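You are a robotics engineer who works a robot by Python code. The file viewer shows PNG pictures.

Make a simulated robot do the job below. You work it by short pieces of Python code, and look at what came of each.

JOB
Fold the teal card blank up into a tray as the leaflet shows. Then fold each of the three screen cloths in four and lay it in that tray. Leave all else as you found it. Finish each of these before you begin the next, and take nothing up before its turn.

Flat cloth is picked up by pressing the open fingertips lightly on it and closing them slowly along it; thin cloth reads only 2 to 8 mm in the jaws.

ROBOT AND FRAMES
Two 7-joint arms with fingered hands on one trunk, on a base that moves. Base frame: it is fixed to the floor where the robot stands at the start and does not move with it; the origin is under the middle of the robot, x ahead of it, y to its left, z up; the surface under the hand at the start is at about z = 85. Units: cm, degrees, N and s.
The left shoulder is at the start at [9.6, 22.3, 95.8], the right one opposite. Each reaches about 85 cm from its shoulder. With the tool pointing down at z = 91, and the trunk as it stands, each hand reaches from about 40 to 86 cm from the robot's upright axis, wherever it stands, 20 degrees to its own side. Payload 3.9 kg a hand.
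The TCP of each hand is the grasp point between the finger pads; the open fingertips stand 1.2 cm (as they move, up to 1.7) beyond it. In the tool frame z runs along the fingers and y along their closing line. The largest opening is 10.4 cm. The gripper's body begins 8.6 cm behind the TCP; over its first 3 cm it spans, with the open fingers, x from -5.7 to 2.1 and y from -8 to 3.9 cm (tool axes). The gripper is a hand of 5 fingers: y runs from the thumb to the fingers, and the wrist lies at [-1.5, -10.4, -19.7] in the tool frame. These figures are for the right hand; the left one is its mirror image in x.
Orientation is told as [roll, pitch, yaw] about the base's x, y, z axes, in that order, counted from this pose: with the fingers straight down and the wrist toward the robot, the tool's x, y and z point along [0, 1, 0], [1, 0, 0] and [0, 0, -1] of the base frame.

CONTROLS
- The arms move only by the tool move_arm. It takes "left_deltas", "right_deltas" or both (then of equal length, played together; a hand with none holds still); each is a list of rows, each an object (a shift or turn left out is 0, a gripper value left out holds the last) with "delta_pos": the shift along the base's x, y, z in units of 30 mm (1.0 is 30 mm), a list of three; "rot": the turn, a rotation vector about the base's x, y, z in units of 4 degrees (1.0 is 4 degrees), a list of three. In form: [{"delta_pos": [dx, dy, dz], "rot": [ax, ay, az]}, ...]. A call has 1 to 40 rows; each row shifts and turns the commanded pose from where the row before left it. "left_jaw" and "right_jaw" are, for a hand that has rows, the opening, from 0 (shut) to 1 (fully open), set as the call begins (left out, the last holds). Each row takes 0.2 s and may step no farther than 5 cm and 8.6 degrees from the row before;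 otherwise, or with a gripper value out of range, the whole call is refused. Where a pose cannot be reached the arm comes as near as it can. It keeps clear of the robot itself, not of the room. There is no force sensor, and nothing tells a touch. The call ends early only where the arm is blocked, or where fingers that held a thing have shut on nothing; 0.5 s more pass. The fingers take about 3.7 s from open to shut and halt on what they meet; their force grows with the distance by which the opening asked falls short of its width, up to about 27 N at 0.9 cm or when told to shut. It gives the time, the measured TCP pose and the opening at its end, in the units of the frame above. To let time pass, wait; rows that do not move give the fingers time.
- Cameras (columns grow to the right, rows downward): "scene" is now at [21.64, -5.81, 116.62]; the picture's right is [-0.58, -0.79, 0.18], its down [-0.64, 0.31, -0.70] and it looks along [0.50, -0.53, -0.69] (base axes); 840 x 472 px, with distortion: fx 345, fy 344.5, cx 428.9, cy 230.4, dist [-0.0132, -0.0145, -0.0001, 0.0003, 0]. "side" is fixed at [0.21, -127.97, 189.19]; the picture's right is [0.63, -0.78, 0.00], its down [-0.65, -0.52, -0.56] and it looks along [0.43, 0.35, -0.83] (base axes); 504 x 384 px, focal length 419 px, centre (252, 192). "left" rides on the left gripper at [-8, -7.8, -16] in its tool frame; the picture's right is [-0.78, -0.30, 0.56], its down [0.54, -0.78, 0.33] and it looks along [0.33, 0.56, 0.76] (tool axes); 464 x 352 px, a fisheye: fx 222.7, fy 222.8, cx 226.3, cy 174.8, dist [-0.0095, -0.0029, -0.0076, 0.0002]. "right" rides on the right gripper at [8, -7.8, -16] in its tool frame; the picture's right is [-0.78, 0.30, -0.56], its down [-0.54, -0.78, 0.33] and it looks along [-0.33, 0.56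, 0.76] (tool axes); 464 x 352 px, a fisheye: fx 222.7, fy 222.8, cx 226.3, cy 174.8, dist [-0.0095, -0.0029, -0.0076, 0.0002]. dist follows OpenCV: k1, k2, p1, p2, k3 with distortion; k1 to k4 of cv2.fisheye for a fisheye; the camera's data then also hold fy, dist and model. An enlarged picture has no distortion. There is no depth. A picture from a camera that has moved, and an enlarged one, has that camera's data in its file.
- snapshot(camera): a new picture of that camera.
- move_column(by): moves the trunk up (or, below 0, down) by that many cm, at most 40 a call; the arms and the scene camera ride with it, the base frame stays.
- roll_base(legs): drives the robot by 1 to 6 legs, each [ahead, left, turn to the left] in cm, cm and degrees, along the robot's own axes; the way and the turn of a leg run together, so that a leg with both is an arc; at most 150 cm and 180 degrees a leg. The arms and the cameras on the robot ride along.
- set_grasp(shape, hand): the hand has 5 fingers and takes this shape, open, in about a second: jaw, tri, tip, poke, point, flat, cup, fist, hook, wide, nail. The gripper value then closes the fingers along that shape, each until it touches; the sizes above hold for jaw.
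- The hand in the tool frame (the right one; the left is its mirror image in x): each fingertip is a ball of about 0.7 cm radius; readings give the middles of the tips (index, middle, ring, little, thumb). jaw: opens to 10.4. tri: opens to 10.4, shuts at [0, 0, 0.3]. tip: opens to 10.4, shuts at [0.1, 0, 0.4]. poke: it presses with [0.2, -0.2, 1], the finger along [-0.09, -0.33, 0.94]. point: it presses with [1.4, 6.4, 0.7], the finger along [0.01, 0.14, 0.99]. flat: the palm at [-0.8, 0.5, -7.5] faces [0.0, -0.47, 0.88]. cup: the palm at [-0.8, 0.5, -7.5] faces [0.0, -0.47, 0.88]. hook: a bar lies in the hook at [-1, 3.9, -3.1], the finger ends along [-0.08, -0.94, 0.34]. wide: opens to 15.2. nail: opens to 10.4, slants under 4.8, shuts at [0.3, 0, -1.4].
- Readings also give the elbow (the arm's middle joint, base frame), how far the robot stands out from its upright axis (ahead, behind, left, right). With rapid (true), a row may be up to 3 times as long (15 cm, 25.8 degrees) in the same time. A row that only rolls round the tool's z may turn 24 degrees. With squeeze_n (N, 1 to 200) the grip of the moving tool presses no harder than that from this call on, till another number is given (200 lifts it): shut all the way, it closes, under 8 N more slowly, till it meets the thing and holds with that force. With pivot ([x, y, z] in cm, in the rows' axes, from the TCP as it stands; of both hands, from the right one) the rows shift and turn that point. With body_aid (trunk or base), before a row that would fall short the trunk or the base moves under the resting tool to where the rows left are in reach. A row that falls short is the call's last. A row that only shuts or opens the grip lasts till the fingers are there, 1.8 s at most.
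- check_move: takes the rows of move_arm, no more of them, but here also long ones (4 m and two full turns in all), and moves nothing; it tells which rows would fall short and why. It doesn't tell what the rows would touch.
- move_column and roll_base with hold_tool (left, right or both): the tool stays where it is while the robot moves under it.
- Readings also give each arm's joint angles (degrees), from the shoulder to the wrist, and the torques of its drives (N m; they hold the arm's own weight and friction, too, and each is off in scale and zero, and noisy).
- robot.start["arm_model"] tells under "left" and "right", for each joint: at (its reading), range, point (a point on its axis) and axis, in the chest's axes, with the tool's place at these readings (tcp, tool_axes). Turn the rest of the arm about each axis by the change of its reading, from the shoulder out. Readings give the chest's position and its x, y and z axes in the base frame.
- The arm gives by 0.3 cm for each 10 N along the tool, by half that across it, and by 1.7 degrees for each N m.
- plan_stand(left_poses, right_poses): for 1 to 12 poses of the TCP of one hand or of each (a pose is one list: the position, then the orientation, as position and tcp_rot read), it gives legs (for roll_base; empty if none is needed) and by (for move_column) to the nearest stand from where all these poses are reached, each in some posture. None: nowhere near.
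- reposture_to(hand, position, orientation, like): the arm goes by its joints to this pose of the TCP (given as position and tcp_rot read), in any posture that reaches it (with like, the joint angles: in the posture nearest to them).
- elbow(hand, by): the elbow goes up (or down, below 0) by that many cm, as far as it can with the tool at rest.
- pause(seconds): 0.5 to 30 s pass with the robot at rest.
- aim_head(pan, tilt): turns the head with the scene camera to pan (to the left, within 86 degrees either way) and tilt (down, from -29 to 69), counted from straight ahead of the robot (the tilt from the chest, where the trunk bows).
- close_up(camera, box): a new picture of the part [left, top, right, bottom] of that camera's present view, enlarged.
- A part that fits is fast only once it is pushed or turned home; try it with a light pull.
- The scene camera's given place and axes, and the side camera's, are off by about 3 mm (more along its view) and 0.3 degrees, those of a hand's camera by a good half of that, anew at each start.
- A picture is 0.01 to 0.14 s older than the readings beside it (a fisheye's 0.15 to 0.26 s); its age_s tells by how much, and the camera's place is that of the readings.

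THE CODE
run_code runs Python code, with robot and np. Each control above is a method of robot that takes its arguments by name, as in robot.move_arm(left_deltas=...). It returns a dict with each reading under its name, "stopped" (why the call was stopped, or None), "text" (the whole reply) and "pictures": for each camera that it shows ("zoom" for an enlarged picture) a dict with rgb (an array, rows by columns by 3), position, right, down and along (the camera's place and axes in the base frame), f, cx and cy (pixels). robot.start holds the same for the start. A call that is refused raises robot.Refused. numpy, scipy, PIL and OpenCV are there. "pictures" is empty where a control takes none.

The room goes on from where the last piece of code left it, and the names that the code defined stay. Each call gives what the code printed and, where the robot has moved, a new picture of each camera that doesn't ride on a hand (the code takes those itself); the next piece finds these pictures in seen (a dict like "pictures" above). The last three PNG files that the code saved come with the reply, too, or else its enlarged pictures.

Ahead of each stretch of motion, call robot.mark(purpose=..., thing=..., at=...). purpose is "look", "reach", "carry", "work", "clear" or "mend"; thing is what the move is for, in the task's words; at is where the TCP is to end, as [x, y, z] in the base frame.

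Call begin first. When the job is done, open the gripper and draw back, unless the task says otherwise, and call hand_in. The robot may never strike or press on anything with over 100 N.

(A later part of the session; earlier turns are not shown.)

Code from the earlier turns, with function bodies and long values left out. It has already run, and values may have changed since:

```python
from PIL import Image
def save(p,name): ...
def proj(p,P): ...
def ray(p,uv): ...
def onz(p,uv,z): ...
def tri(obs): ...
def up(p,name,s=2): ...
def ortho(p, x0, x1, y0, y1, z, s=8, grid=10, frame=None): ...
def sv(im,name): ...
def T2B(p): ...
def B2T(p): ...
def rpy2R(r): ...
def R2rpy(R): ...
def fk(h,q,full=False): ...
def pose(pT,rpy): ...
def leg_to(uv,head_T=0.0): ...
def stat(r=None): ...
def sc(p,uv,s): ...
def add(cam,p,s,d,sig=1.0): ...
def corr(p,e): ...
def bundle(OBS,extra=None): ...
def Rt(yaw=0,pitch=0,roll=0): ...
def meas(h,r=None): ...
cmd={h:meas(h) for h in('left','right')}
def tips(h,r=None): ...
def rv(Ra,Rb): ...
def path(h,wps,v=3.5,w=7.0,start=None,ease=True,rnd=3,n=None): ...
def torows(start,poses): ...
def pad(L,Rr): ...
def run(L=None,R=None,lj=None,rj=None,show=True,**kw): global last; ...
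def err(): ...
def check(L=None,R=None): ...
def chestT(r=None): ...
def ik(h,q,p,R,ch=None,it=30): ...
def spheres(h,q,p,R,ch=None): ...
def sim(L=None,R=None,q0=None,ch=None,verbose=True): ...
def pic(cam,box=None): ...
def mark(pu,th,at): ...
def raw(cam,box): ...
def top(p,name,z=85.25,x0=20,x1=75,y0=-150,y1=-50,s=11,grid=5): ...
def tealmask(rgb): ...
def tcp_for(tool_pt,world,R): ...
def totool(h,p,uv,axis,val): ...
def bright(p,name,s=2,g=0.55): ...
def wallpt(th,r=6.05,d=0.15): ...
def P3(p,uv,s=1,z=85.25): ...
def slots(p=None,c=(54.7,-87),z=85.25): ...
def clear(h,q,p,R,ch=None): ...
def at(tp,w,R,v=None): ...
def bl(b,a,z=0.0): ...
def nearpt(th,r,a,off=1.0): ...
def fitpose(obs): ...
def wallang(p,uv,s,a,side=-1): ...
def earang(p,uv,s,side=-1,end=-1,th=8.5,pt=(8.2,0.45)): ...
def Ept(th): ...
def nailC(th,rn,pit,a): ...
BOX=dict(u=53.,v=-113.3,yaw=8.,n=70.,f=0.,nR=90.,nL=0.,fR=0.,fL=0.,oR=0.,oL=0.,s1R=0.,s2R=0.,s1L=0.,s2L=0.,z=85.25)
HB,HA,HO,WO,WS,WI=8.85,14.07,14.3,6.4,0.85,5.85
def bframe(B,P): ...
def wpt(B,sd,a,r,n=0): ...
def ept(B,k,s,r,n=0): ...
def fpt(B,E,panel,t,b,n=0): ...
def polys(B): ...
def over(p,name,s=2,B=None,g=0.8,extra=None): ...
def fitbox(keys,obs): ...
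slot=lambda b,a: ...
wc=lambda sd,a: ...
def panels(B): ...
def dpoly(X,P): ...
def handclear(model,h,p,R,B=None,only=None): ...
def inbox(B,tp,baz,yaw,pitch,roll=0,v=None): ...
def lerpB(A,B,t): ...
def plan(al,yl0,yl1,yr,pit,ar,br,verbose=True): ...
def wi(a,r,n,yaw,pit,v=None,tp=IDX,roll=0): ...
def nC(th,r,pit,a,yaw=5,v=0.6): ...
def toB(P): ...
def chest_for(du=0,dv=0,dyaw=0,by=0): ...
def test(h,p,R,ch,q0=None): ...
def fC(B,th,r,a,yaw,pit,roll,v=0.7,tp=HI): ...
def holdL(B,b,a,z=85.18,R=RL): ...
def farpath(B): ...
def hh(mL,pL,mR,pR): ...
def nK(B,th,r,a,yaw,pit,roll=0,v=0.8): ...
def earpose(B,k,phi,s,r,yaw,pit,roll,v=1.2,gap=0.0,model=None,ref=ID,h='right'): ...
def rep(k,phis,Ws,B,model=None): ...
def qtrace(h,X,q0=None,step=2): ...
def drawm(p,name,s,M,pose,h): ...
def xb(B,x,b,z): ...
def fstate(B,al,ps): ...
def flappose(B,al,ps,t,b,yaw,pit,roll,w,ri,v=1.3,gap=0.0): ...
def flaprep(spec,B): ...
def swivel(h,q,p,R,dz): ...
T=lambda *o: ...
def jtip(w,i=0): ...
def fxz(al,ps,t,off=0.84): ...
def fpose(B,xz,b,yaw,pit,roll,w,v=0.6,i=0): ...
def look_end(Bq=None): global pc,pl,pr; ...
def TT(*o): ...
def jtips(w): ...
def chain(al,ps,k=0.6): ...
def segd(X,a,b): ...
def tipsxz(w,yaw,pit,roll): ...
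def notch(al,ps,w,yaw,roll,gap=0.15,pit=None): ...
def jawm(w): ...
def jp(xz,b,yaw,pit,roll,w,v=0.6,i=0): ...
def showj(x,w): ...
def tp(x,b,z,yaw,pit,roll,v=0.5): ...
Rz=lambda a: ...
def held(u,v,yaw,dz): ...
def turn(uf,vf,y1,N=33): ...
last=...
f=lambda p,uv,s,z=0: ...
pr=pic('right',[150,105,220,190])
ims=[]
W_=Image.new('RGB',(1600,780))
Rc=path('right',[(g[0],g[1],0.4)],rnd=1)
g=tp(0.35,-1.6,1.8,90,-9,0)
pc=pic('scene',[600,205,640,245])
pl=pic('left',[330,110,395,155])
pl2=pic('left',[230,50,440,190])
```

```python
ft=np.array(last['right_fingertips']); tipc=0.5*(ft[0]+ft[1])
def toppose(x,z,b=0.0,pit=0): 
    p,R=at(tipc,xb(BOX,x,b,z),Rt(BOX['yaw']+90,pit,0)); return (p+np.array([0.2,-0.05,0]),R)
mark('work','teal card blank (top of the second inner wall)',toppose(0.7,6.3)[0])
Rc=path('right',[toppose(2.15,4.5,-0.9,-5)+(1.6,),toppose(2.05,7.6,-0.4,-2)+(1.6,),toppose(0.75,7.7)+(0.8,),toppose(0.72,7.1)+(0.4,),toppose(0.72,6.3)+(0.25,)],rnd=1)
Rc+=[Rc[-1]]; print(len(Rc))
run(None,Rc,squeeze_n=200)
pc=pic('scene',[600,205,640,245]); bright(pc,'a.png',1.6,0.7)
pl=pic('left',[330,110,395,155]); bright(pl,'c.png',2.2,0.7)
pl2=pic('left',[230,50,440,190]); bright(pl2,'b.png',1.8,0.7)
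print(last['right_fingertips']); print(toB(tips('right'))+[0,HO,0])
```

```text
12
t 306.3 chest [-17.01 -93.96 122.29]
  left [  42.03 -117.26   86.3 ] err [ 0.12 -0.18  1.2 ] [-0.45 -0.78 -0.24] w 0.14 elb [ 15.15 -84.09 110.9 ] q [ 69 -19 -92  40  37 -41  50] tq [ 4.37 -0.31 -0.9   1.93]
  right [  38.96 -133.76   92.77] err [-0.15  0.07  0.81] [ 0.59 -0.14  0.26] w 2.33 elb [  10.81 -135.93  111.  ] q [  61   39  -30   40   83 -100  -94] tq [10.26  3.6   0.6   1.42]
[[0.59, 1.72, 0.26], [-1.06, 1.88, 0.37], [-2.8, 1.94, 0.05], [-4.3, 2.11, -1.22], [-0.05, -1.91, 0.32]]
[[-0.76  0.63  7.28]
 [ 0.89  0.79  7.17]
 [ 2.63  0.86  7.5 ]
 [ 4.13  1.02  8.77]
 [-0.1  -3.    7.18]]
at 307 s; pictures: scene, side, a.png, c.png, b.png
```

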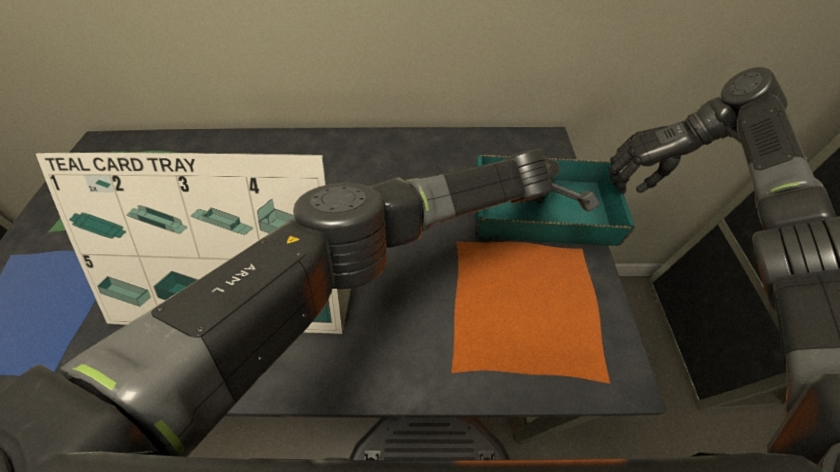

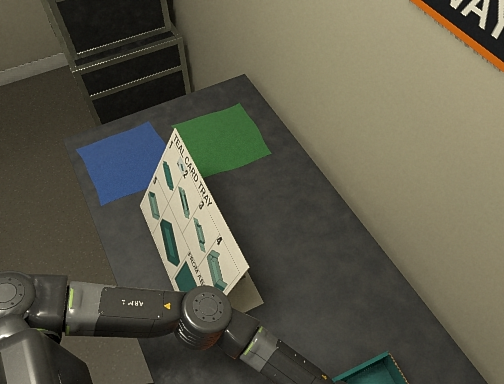

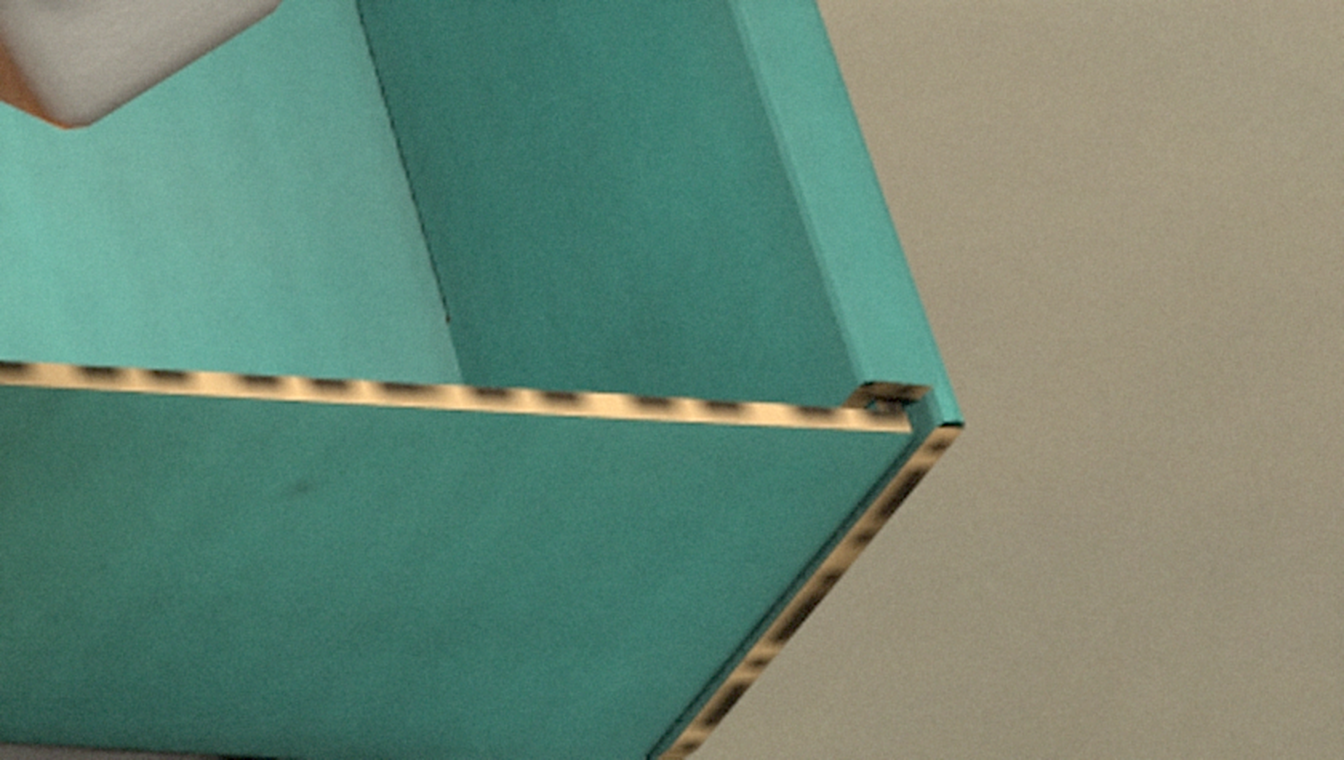

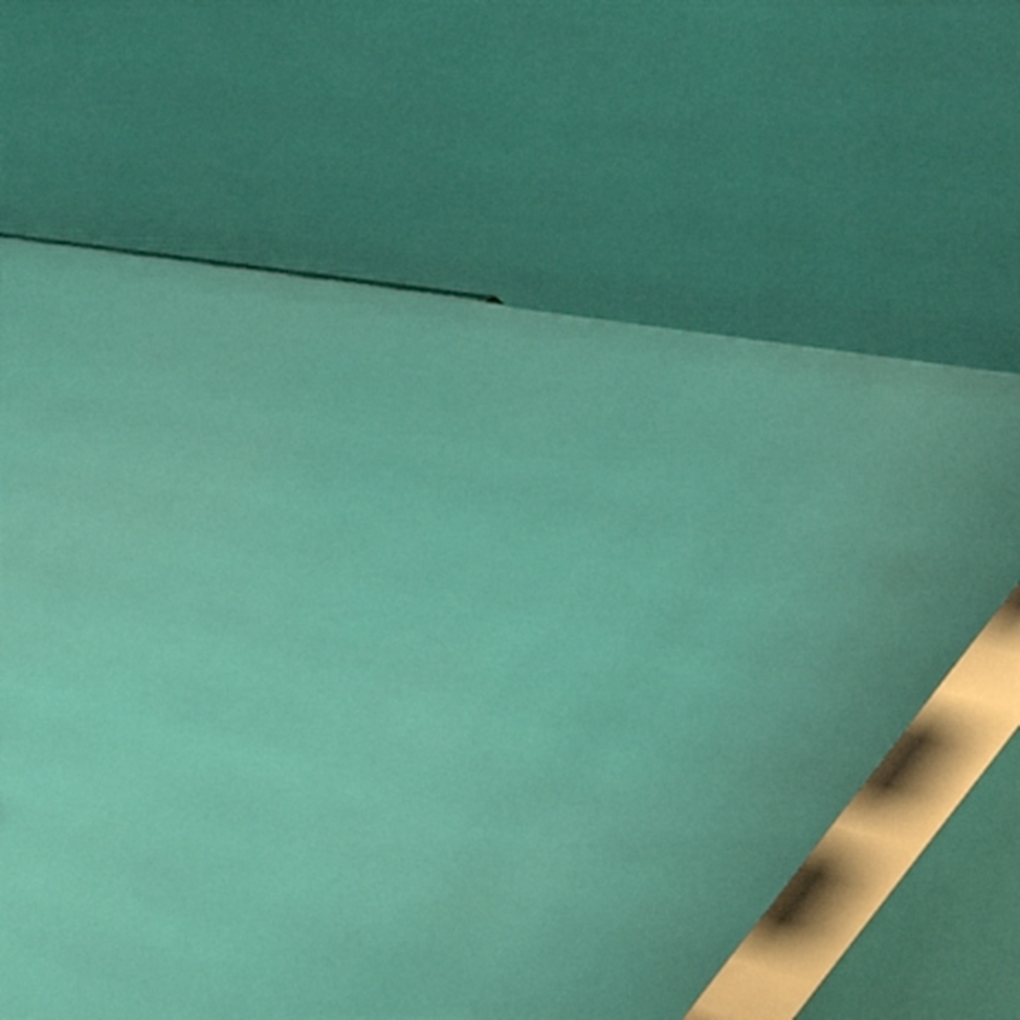

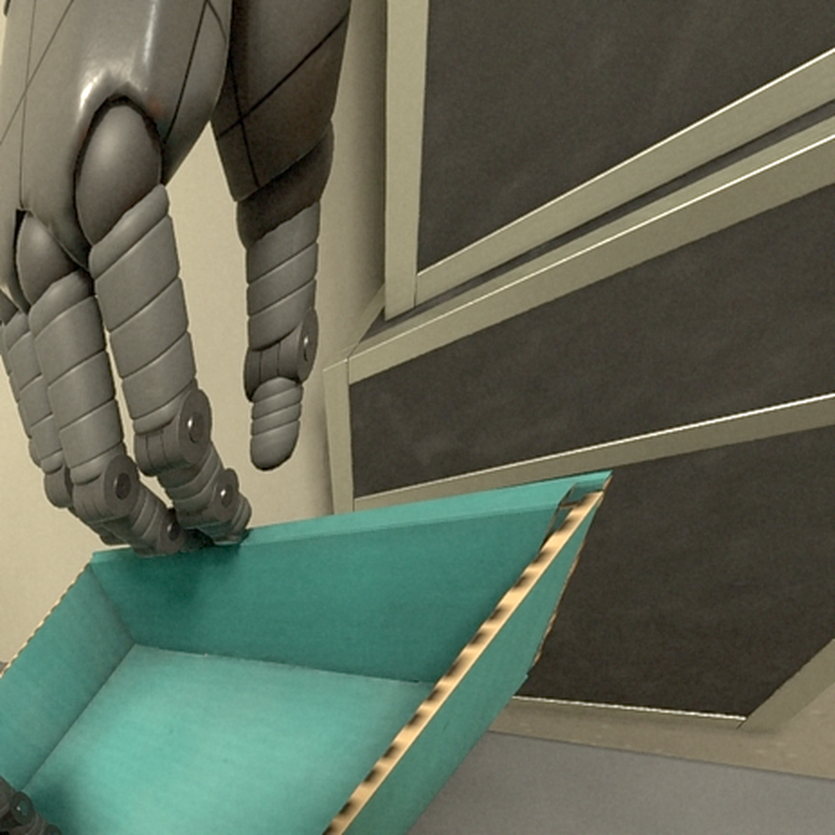

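```python
BOX.update(nR=90,fR=90,oR=90,s1R=90,s2R=90)
pcs=pic('scene',[460,140,660,260]); 
BOX['v']+=0.25; BOX['u']-=0.1
over(pcs,'a.png',1.4)
pL0,RL0=cmd['left']
L1=path('left',[(pL0+[0,0,2.0],RL0,1.2),(np.array([41.9,-116.5,95.]),RL0,3),(np.array([37.8,-104.6,108.5]),Rt(-24,12)),(np.array([33,-82,121.]),Rt(-15,15))],v=3.8,rnd=2)
def endL(dx,z,b=0,pit=0,B=None):
    B=B or BOX; return (xb(B,2*HO-0.35+dx,b,z)+np.array([0.2,-0.05,0]),Rt(B['yaw']+90,pit,0))
p0,R0_=cmd['right']
R1=path('right',[(p0+[0,0,2.2],R0_,0.8)],rnd=1)
R1+=[R1[-1]]*4
R1+=path('right',[(p0+[0,5,4.5],R0_,2),endL(-1,10.5,-0.5),endL(0,8.2,-0.5)+(1.5,)],start=R1[-1],v=2.6,rnd=3)
print(len(L1),len(R1)); sim(L1,R1); 
B1=dict(BOX,u=47.8,v=-108.0,yaw=-1)
R2=path('right',[endL(0,3.8,-0.5),endL(0,3.8,-0.5,B=B1)],start=R1[-1]); q=sim(L1,R1+R2)
Lp,Rp,n=pad(L1,R1+R2); print(n, robot.check_move(left_deltas=torows(cmd['left'],Lp),right_deltas=torows(cmd['right'],Rp))['text'][:300])
```

```text
18 23
23 rows {'left -ikerr': (-0.0, 22, ''), 'left elbowbend': (37.3, 0, ''), 'left limit': (2.7, 0, 2), 'left leaflet': (4.5, 6, 'fore'), 'left wall': (23.9, 0, 'palm'), 'left table': (7.4, 0, 'palm'), 'right -ikerr': (-0.0, 22, ''), 'right elbowbend': (38.1, 0, ''), 'right limit': (13.9, 7, 6), 'right leaflet': (25.7, 22, 'palm'), 'right wall': (22.0, 22, 'wrist'), 'right table': (15.2, 22, 'palm'), 'arms': (12.7, 3, ('palm', 'palm'))}
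   left end q [ 97  45 -67 119  63 -84  57] elbow [ 11.26 -49.71 125.57]
   right end q [ 57  19 -37  65  75 -87 -59] elbow [  13.96 -125.35  106.23]
30 rows {'left -ikerr': (-0.0, 29, ''), 'left elbowbend': (37.3, 0, ''), 'left limit': (2.7, 0, 2), 'left leaflet': (4.5, 6, 'fore'), 'left wall': (23.9, 0, 'palm'), 'left table': (7.4, 0, 'palm'), 'right -ikerr': (-1.6, 29, ''), 'right elbowbend': (4.1, 29, ''), 'right limit': (2.1, 29, 4), 'right leaflet': (21.8, 29, 'palm'), 'right wall': (14.4, 29, 'wrist'), 'right table': (10.8, 26, 'palm'), 'arms': (12.7, 3, ('palm', 'palm'))}
   left end q [ 97  45 -67 119  63 -84  57] elbow [ 11.26 -49.71 125.57]
   right end q [ 76  -9 -40   4  74 -73 -86] elbow [  18.46 -109.52  115.98]
30 right hand would fall short: row 30 (row 30: the arm is stretched; short by 1.1 cm and 0.0 degrees; the last pose is in reach with the trunk moved by -5.0 cm; with body_aid the robot looks for a place from which the rows are in reach)
left fingertips at the last pose, as now bent (base frame): [[30.
at 307 s; pictures: scene, side, a.png
```

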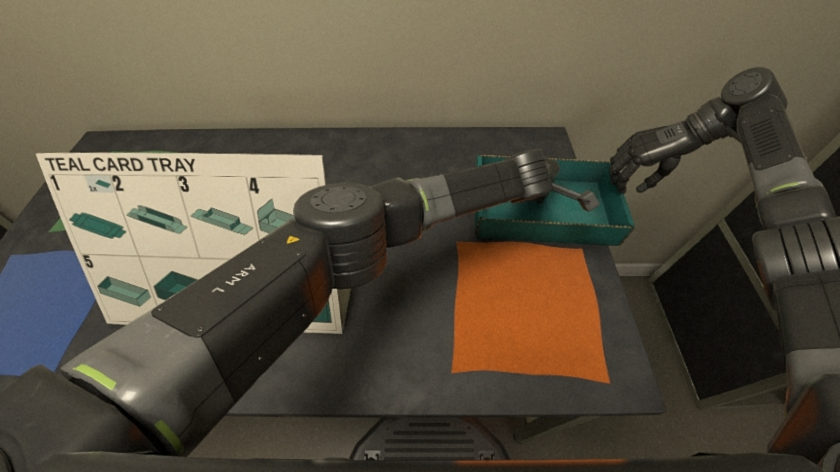

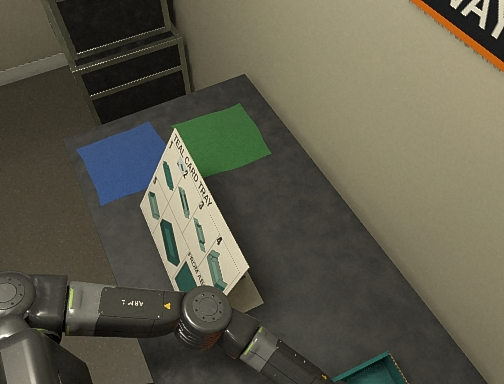

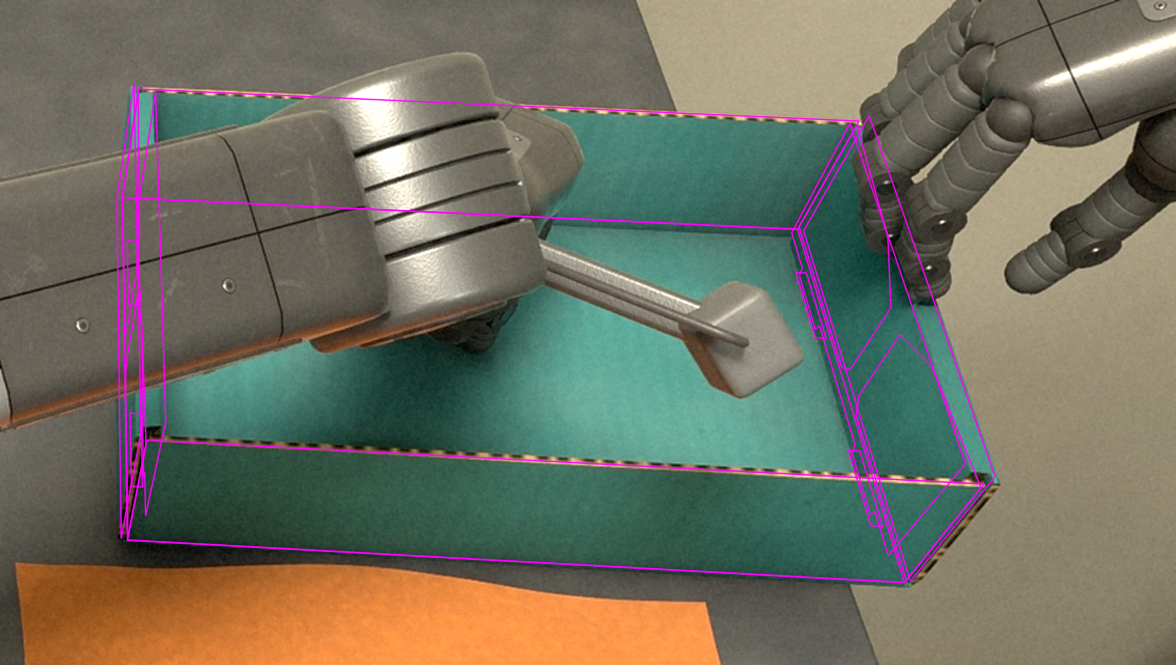

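```python
R1=path('right',[(p0+[0,0,2.2],R0_,0.8)],rnd=1)
R1+=[R1[-1]]*4
R1+=path('right',[(p0+[0,5,4.2],R0_,2),endL(-2,10.2,-3.2),endL(0,8.4,-3.5)+(1.5,)],start=R1[-1],v=2.6,rnd=3)
mark('reach','teal card tray (first end)',R1[-1][0])
run(L1,R1,rj=0.36)
pcs=pic('scene',[440,120,660,260]); over(pcs,'a.png',1.4)
pr=pic('right'); over(pr,'b.png',2.2)
pc=pic('scene',[170,240,350,345]); bright(pc,'c.png',1.5,1.0)
```

```text
t 312.4 chest [-16.67 -93.8  122.27]
  left [ 32.99 -81.86 120.87] err [-0.01  0.14 -0.13] [ 0.17  0.26 -0.01] w 0.09 elb [ 11.38 -49.71 125.4 ] q [ 96  45 -65 119  63 -85  56] tq [17.74 -0.22  9.    0.18]
  right [  37.51 -104.14   93.67] err [-0.22 -0.09  0.02] [ 0.09 -0.21  0.16] w 3.81 elb [  12.2  -127.73  104.5 ] q [ 52  23 -37  78  75 -88 -52] tq [16.09  1.65  4.62  4.49]
at 312 s; pictures: scene, side, a.png, b.png, c.png
```

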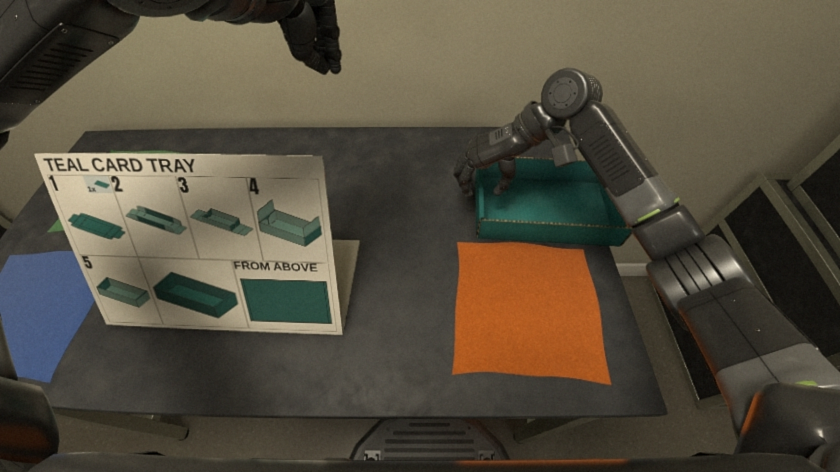

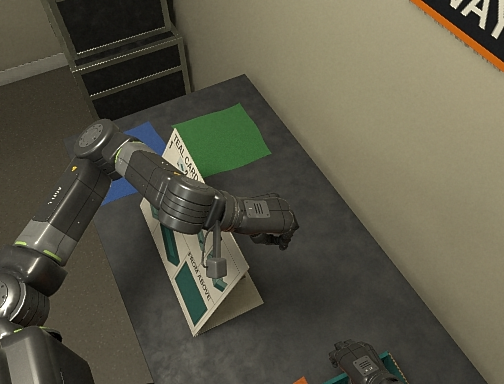

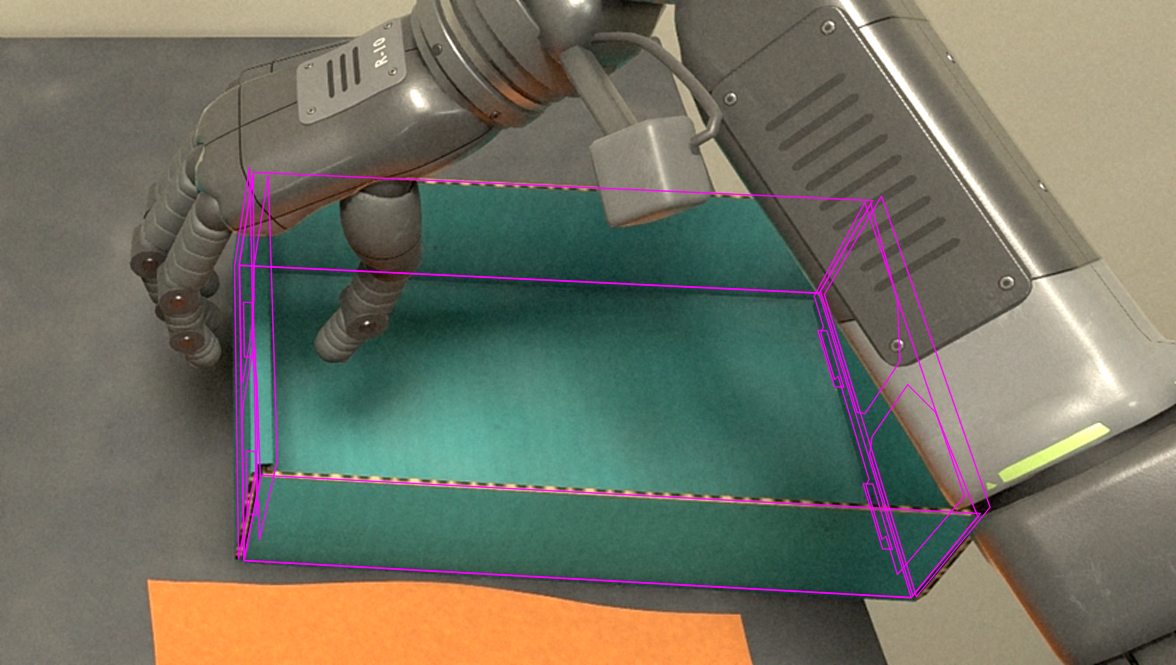

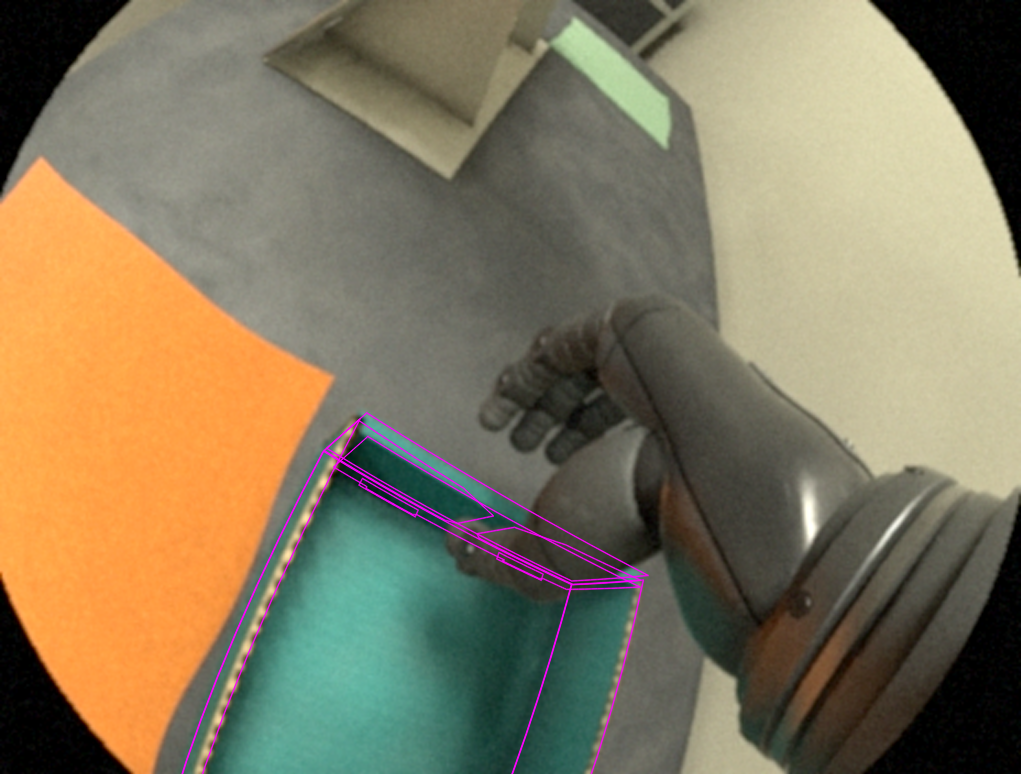

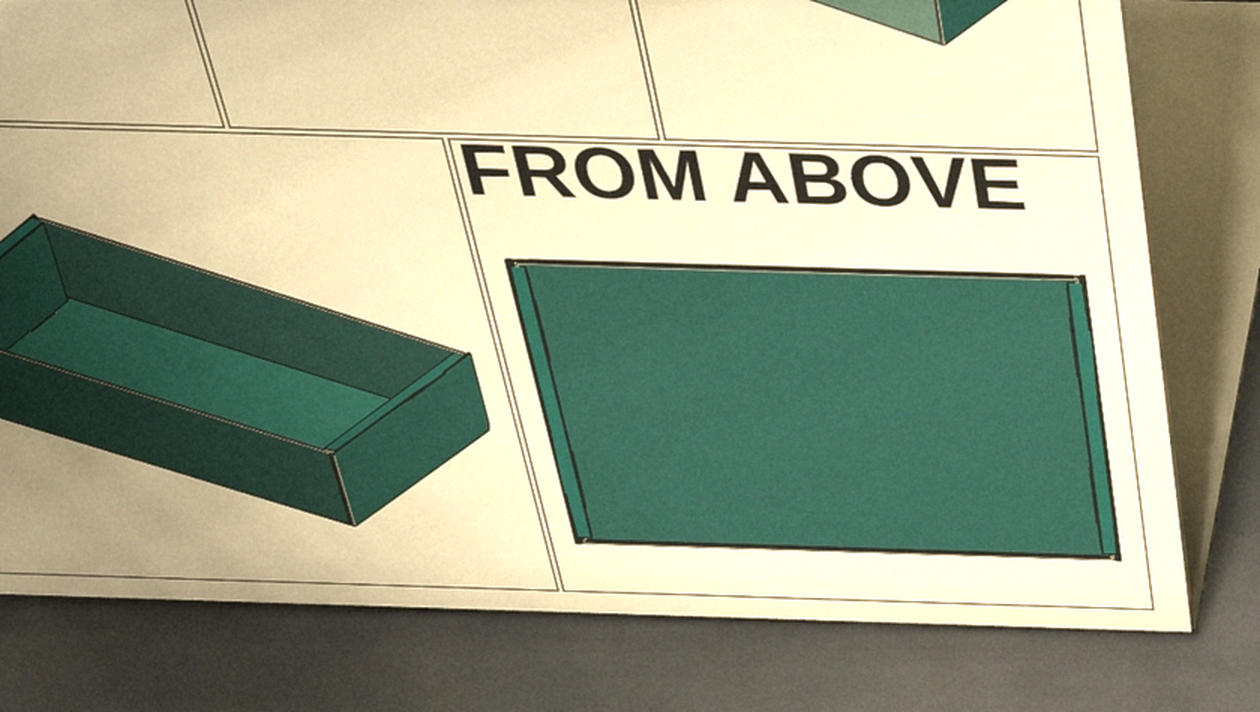

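```python
g=endL(0.1,3.9,-3.5)
mark('reach','teal card tray',g[0])
run(None,path('right',[(g[0],g[1],1.5)],rnd=2),rj=0.26,show=False)
run(None,[cmd['right']],rj=0.0,squeeze_n=14)
print(last['right_fingertips'])
B1=dict(BOX,u=47.3,v=-109.5,yaw=-1.5)
g1=endL(0.1,4.0,-3.5,B=B1)
R2=path('right',[(g1[0],g1[1],1.6)],rnd=3)
t=robot.check_move(right_deltas=torows(cmd['right'],R2))['text']; print(t[:200])
if t.startswith('every'):
    mark('carry','teal card tray',g1[0])
    run(None,R2)
    pcs=pic('scene',[420,110,640,250]); over(pcs,'a.png',1.4,B1)
    ps_=pic('side',[310,300,460,384]); over(ps_,'b.png',2,B1)
```

```text
t 315.5 chest [-16.67 -93.8  122.27]
  left [ 32.99 -81.86 120.9 ] err [-0.01  0.14 -0.1 ] [ 0.17  0.26 -0.01] w 0.09 elb [ 11.38 -49.71 125.4 ] q [ 96  45 -65 119  63 -85  56] tq [17.34 -0.08  8.74 -0.12]
  right [  37.5  -104.09   89.23] err [-0.24 -0.14  0.08] [ 0.09 -0.21  0.16] w 0.44 elb [  11.25 -127.26  102.9 ] q [ 49  22 -38  74  74 -84 -56] tq [15.76  1.02  4.27  4.04]
[[0.6, 0.94, 0.43], [-1.0, 0.82, 0.45], [-2.65, 0.75, 0.02], [-4.25, 0.63, -1.18], [0.08, -1.08, 0.34]]
every row is in reach
right fingertips at the last pose, as now bent (base frame): [[35.2, -126.4, 88.9], [36.8, -127.2, 88.9], [38.3, -127.9, 89.2], [39.6, -128.7, 90.5], [35.0, -128.4, 89.0]]
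t 317.8 chest [-16.63 -93.72 122.28]
  left [ 32.99 -81.78 120.91] err [-0.01  0.22 -0.09] [ 0.08  0.29 -0.04] w 0.09 elb [ 11.38 -49.71 125.4 ] q [ 96  45 -65 120  63 -85  56] tq [16.56  0.69  8.67 -0.35]
  right [ 44.15 -95.47  89.29] err [-0.21 -0.06  0.04] [ 0.2  -0.    0.16] w 0.41 elb [  16.91 -116.81  108.3 ] q [ 63   4 -41  42  72 -79 -68] tq [19.27 -1.28  3.12  4.7 ]
at 318 s; pictures: scene, side, a.png, b.png
```

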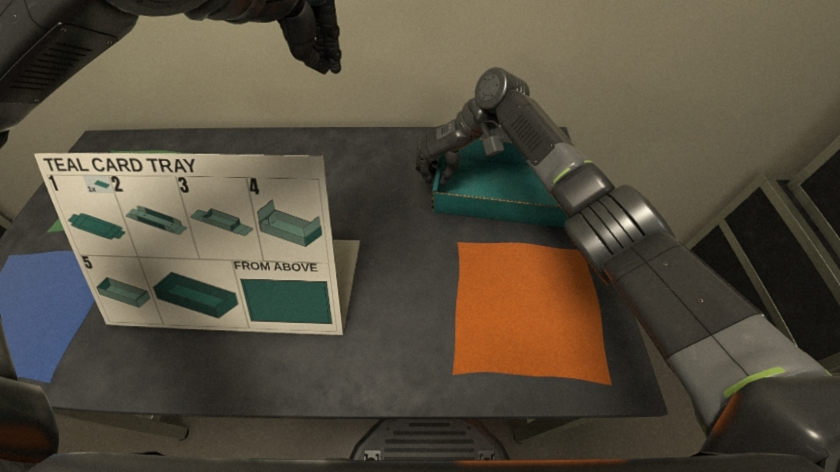

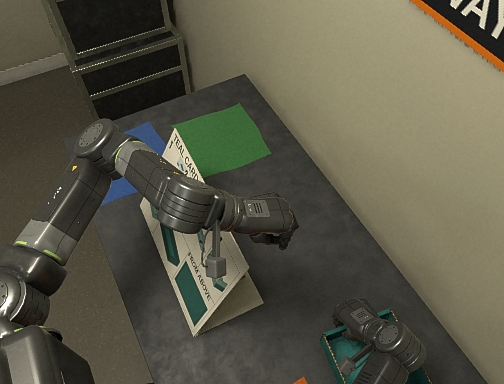

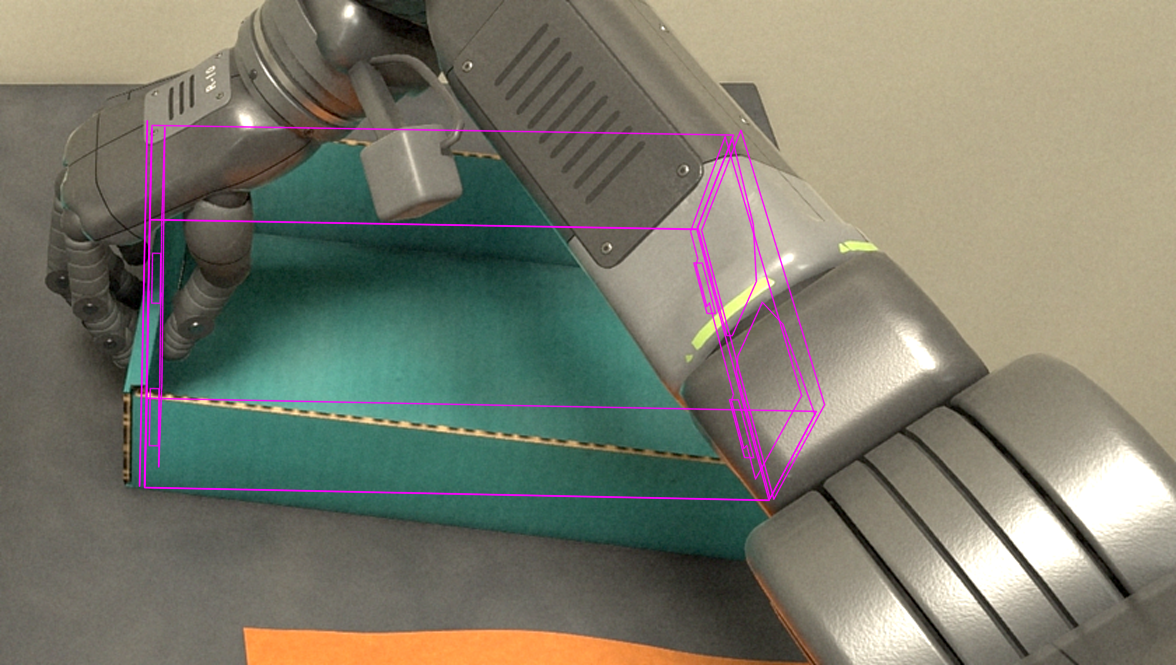

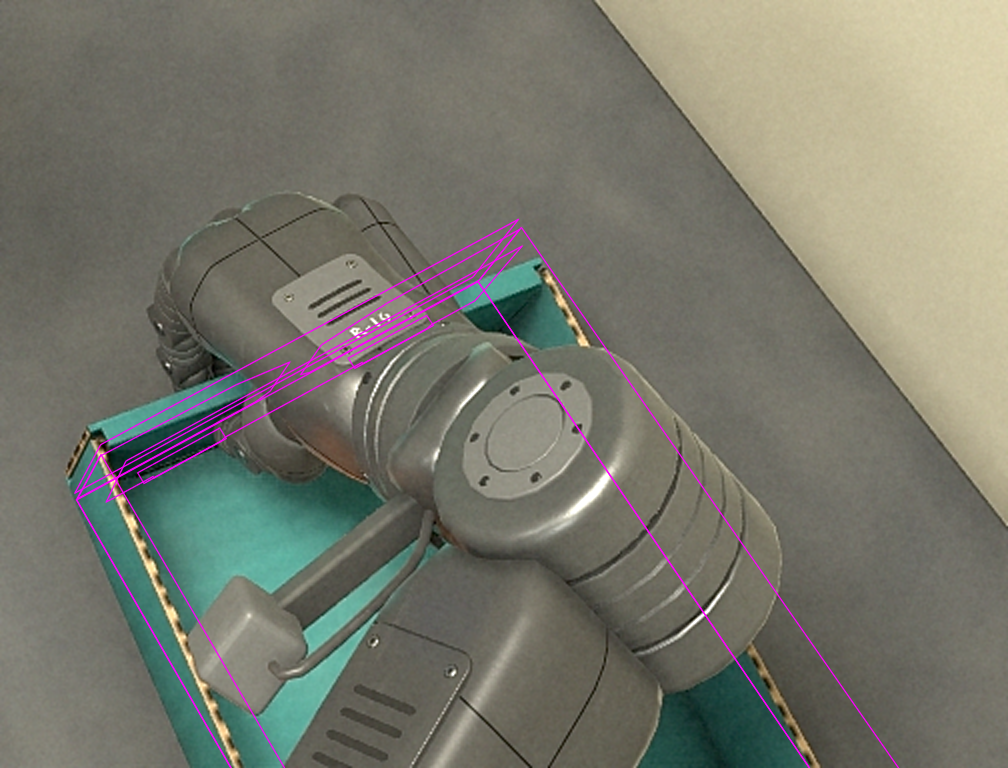

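```python
p0,R0_=cmd['right']
R2=path('right',[(p0+[0,0,0.05],Rt(-1.5+90+6,0,0))],w=1.5,rnd=1); R2+=[R2[-1]]*2
run(None,R2,rj=0.0,squeeze_n=200)
print(last['right_fingertips'])
pcs=pic('scene',[420,110,640,250]); over(pcs,'a.png',1.4,B1)
ps_=pic('side',[310,300,460,384]); over(ps_,'b.png',2,B1)
```

```text
t 319.1 chest [-16.61 -93.71 122.28]
  left [ 33.   -81.77 120.89] err [-0.    0.23 -0.11] [ 0.08  0.29 -0.04] w 0.09 elb [ 11.38 -49.71 125.4 ] q [ 96  45 -65 120  63 -85  56] tq [17.49  0.19  8.94  0.35]
  right [ 44.13 -95.42  89.32] err [-0.24 -0.01  0.02] [ 0.29  0.12 -0.04] w 0.27 elb [  17.57 -115.55  109.8 ] q [ 66   1 -41  34  73 -82 -76] tq [19.21 -0.48  2.57  5.1 ]
[[0.6, 0.89, 0.39], [-0.98, 0.85, 0.33], [-2.7, 0.61, -0.02], [-4.24, 0.39, -1.19], [0.05, -0.94, 0.31]]
at 319 s; pictures: scene, side, a.png, b.png
```

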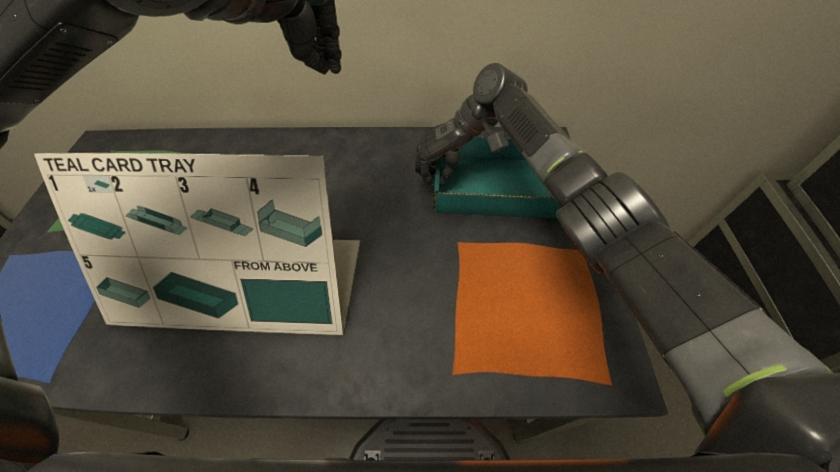

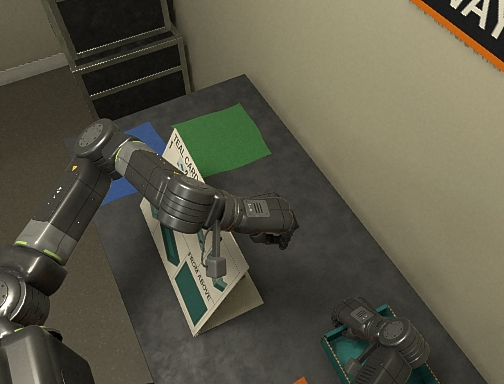

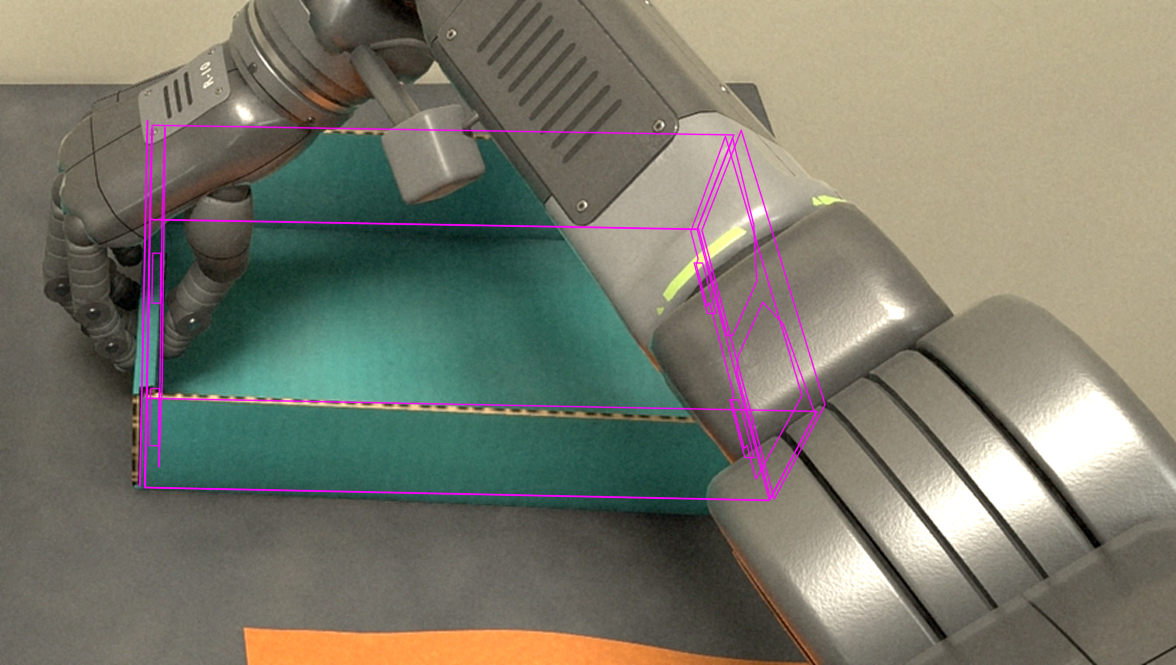

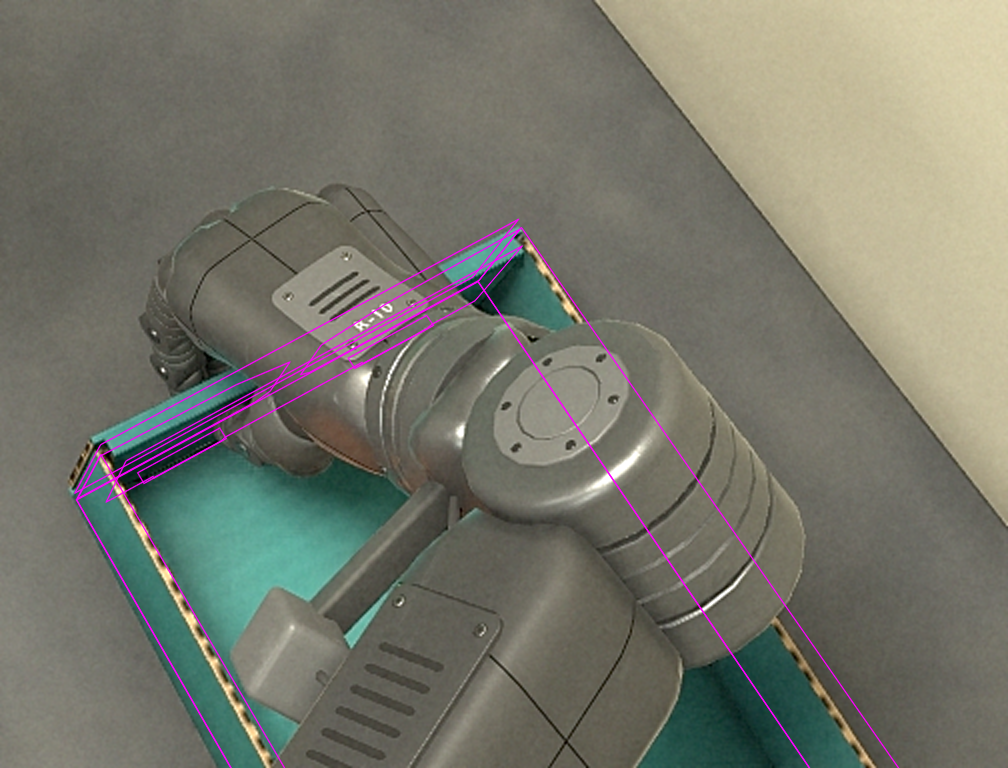

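```python
BOX.update(u=46.9,v=-109.5,yaw=-3)
fitbox(['u','v','yaw'],[(lambda B:bframe(B,[-HB-0.1,HO+0.25,-0.25])[0],pcs,(133,488),1.4),(lambda B:wpt(B,'n',-11.3,6.1,-0.15),pcs,(692,421),1.4),(lambda B:wpt(B,'f',HA,6.1,-0.15),ps_,(523,237),2),(lambda B:wpt(B,'n',HA,6.1,-0.15),ps_,(100,452),2)])
over(ps_,'b.png',2)
tipc=np.array([-0.22,1.85,0.39])
def toppL(x,z,b=-1.8):
    p,R=at(tipc,xb(BOX,2*HO-x,b,z),Rt(BOX['yaw']+90,0,0)); return (p+np.array([0.2,0.05,0]),R)
p0,R0_=cmd['right']
mark('work','teal card tray (top of the first inner wall)',toppL(0.6,6.4)[0])
Rc=[cmd['right']]*2+path('right',[(p0+[0,0,4.2],toppL(0,0)[1],1.5),toppL(0.6,7.9,-2.2)+(0.8,),toppL(0.6,7.2,-2.2)+(0.4,),toppL(0.6,6.35,-2.2)+(0.25,)],rnd=1); Rc+=[Rc[-1]]
t=robot.check_move(right_deltas=torows(cmd['right'],Rc))['text']; print(len(Rc),t[:100])
if t.startswith('every'):
    run(None,Rc,rj=0.23)
    print(toB(tips('right'))-[0,HO,0])
    pr=pic('right',[140,150,300,290]); bright(pr,'a.png',1.8,0.55)
    ps2=pic('side',[320,305,400,375]); bright(ps2,'c.png',1.6,0.6)
```

```text
{'u': 47.1, 'v': -109.1, 'yaw': -3.2} res [0.64 1.78 0.64 0.61]
14 every row is in reach
right fingertips at the last pose, as now bent (base frame): [[35.8, -128.3, 9
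t 323.2 chest [-16.73 -93.72 122.28]
  left [ 32.95 -81.78 120.9 ] err [-0.05  0.22 -0.1 ] [ 0.08  0.29 -0.04] w 0.02 elb [ 11.38 -49.71 125.4 ] q [ 96  45 -65 119  63 -85  56] tq [16.97 -0.13  8.3  -0.2 ]
  right [ 45.4  -96.91  92.58] err [-0.12  0.15  0.59] [ 0.48 -0.43 -0.  ] w 2.31 elb [  17.44 -117.56  109.8 ] q [ 66   5 -40  42  71 -81 -66] tq [13.27  0.61  0.74  2.39]
[[-3.01 -0.38  6.94]
 [-1.22 -0.56  7.01]
 [ 0.45 -0.39  7.35]
 [ 1.81 -0.12  8.63]
 [-2.35 -4.22  7.03]]
at 323 s; pictures: scene, side, b.png, a.png, c.png
```

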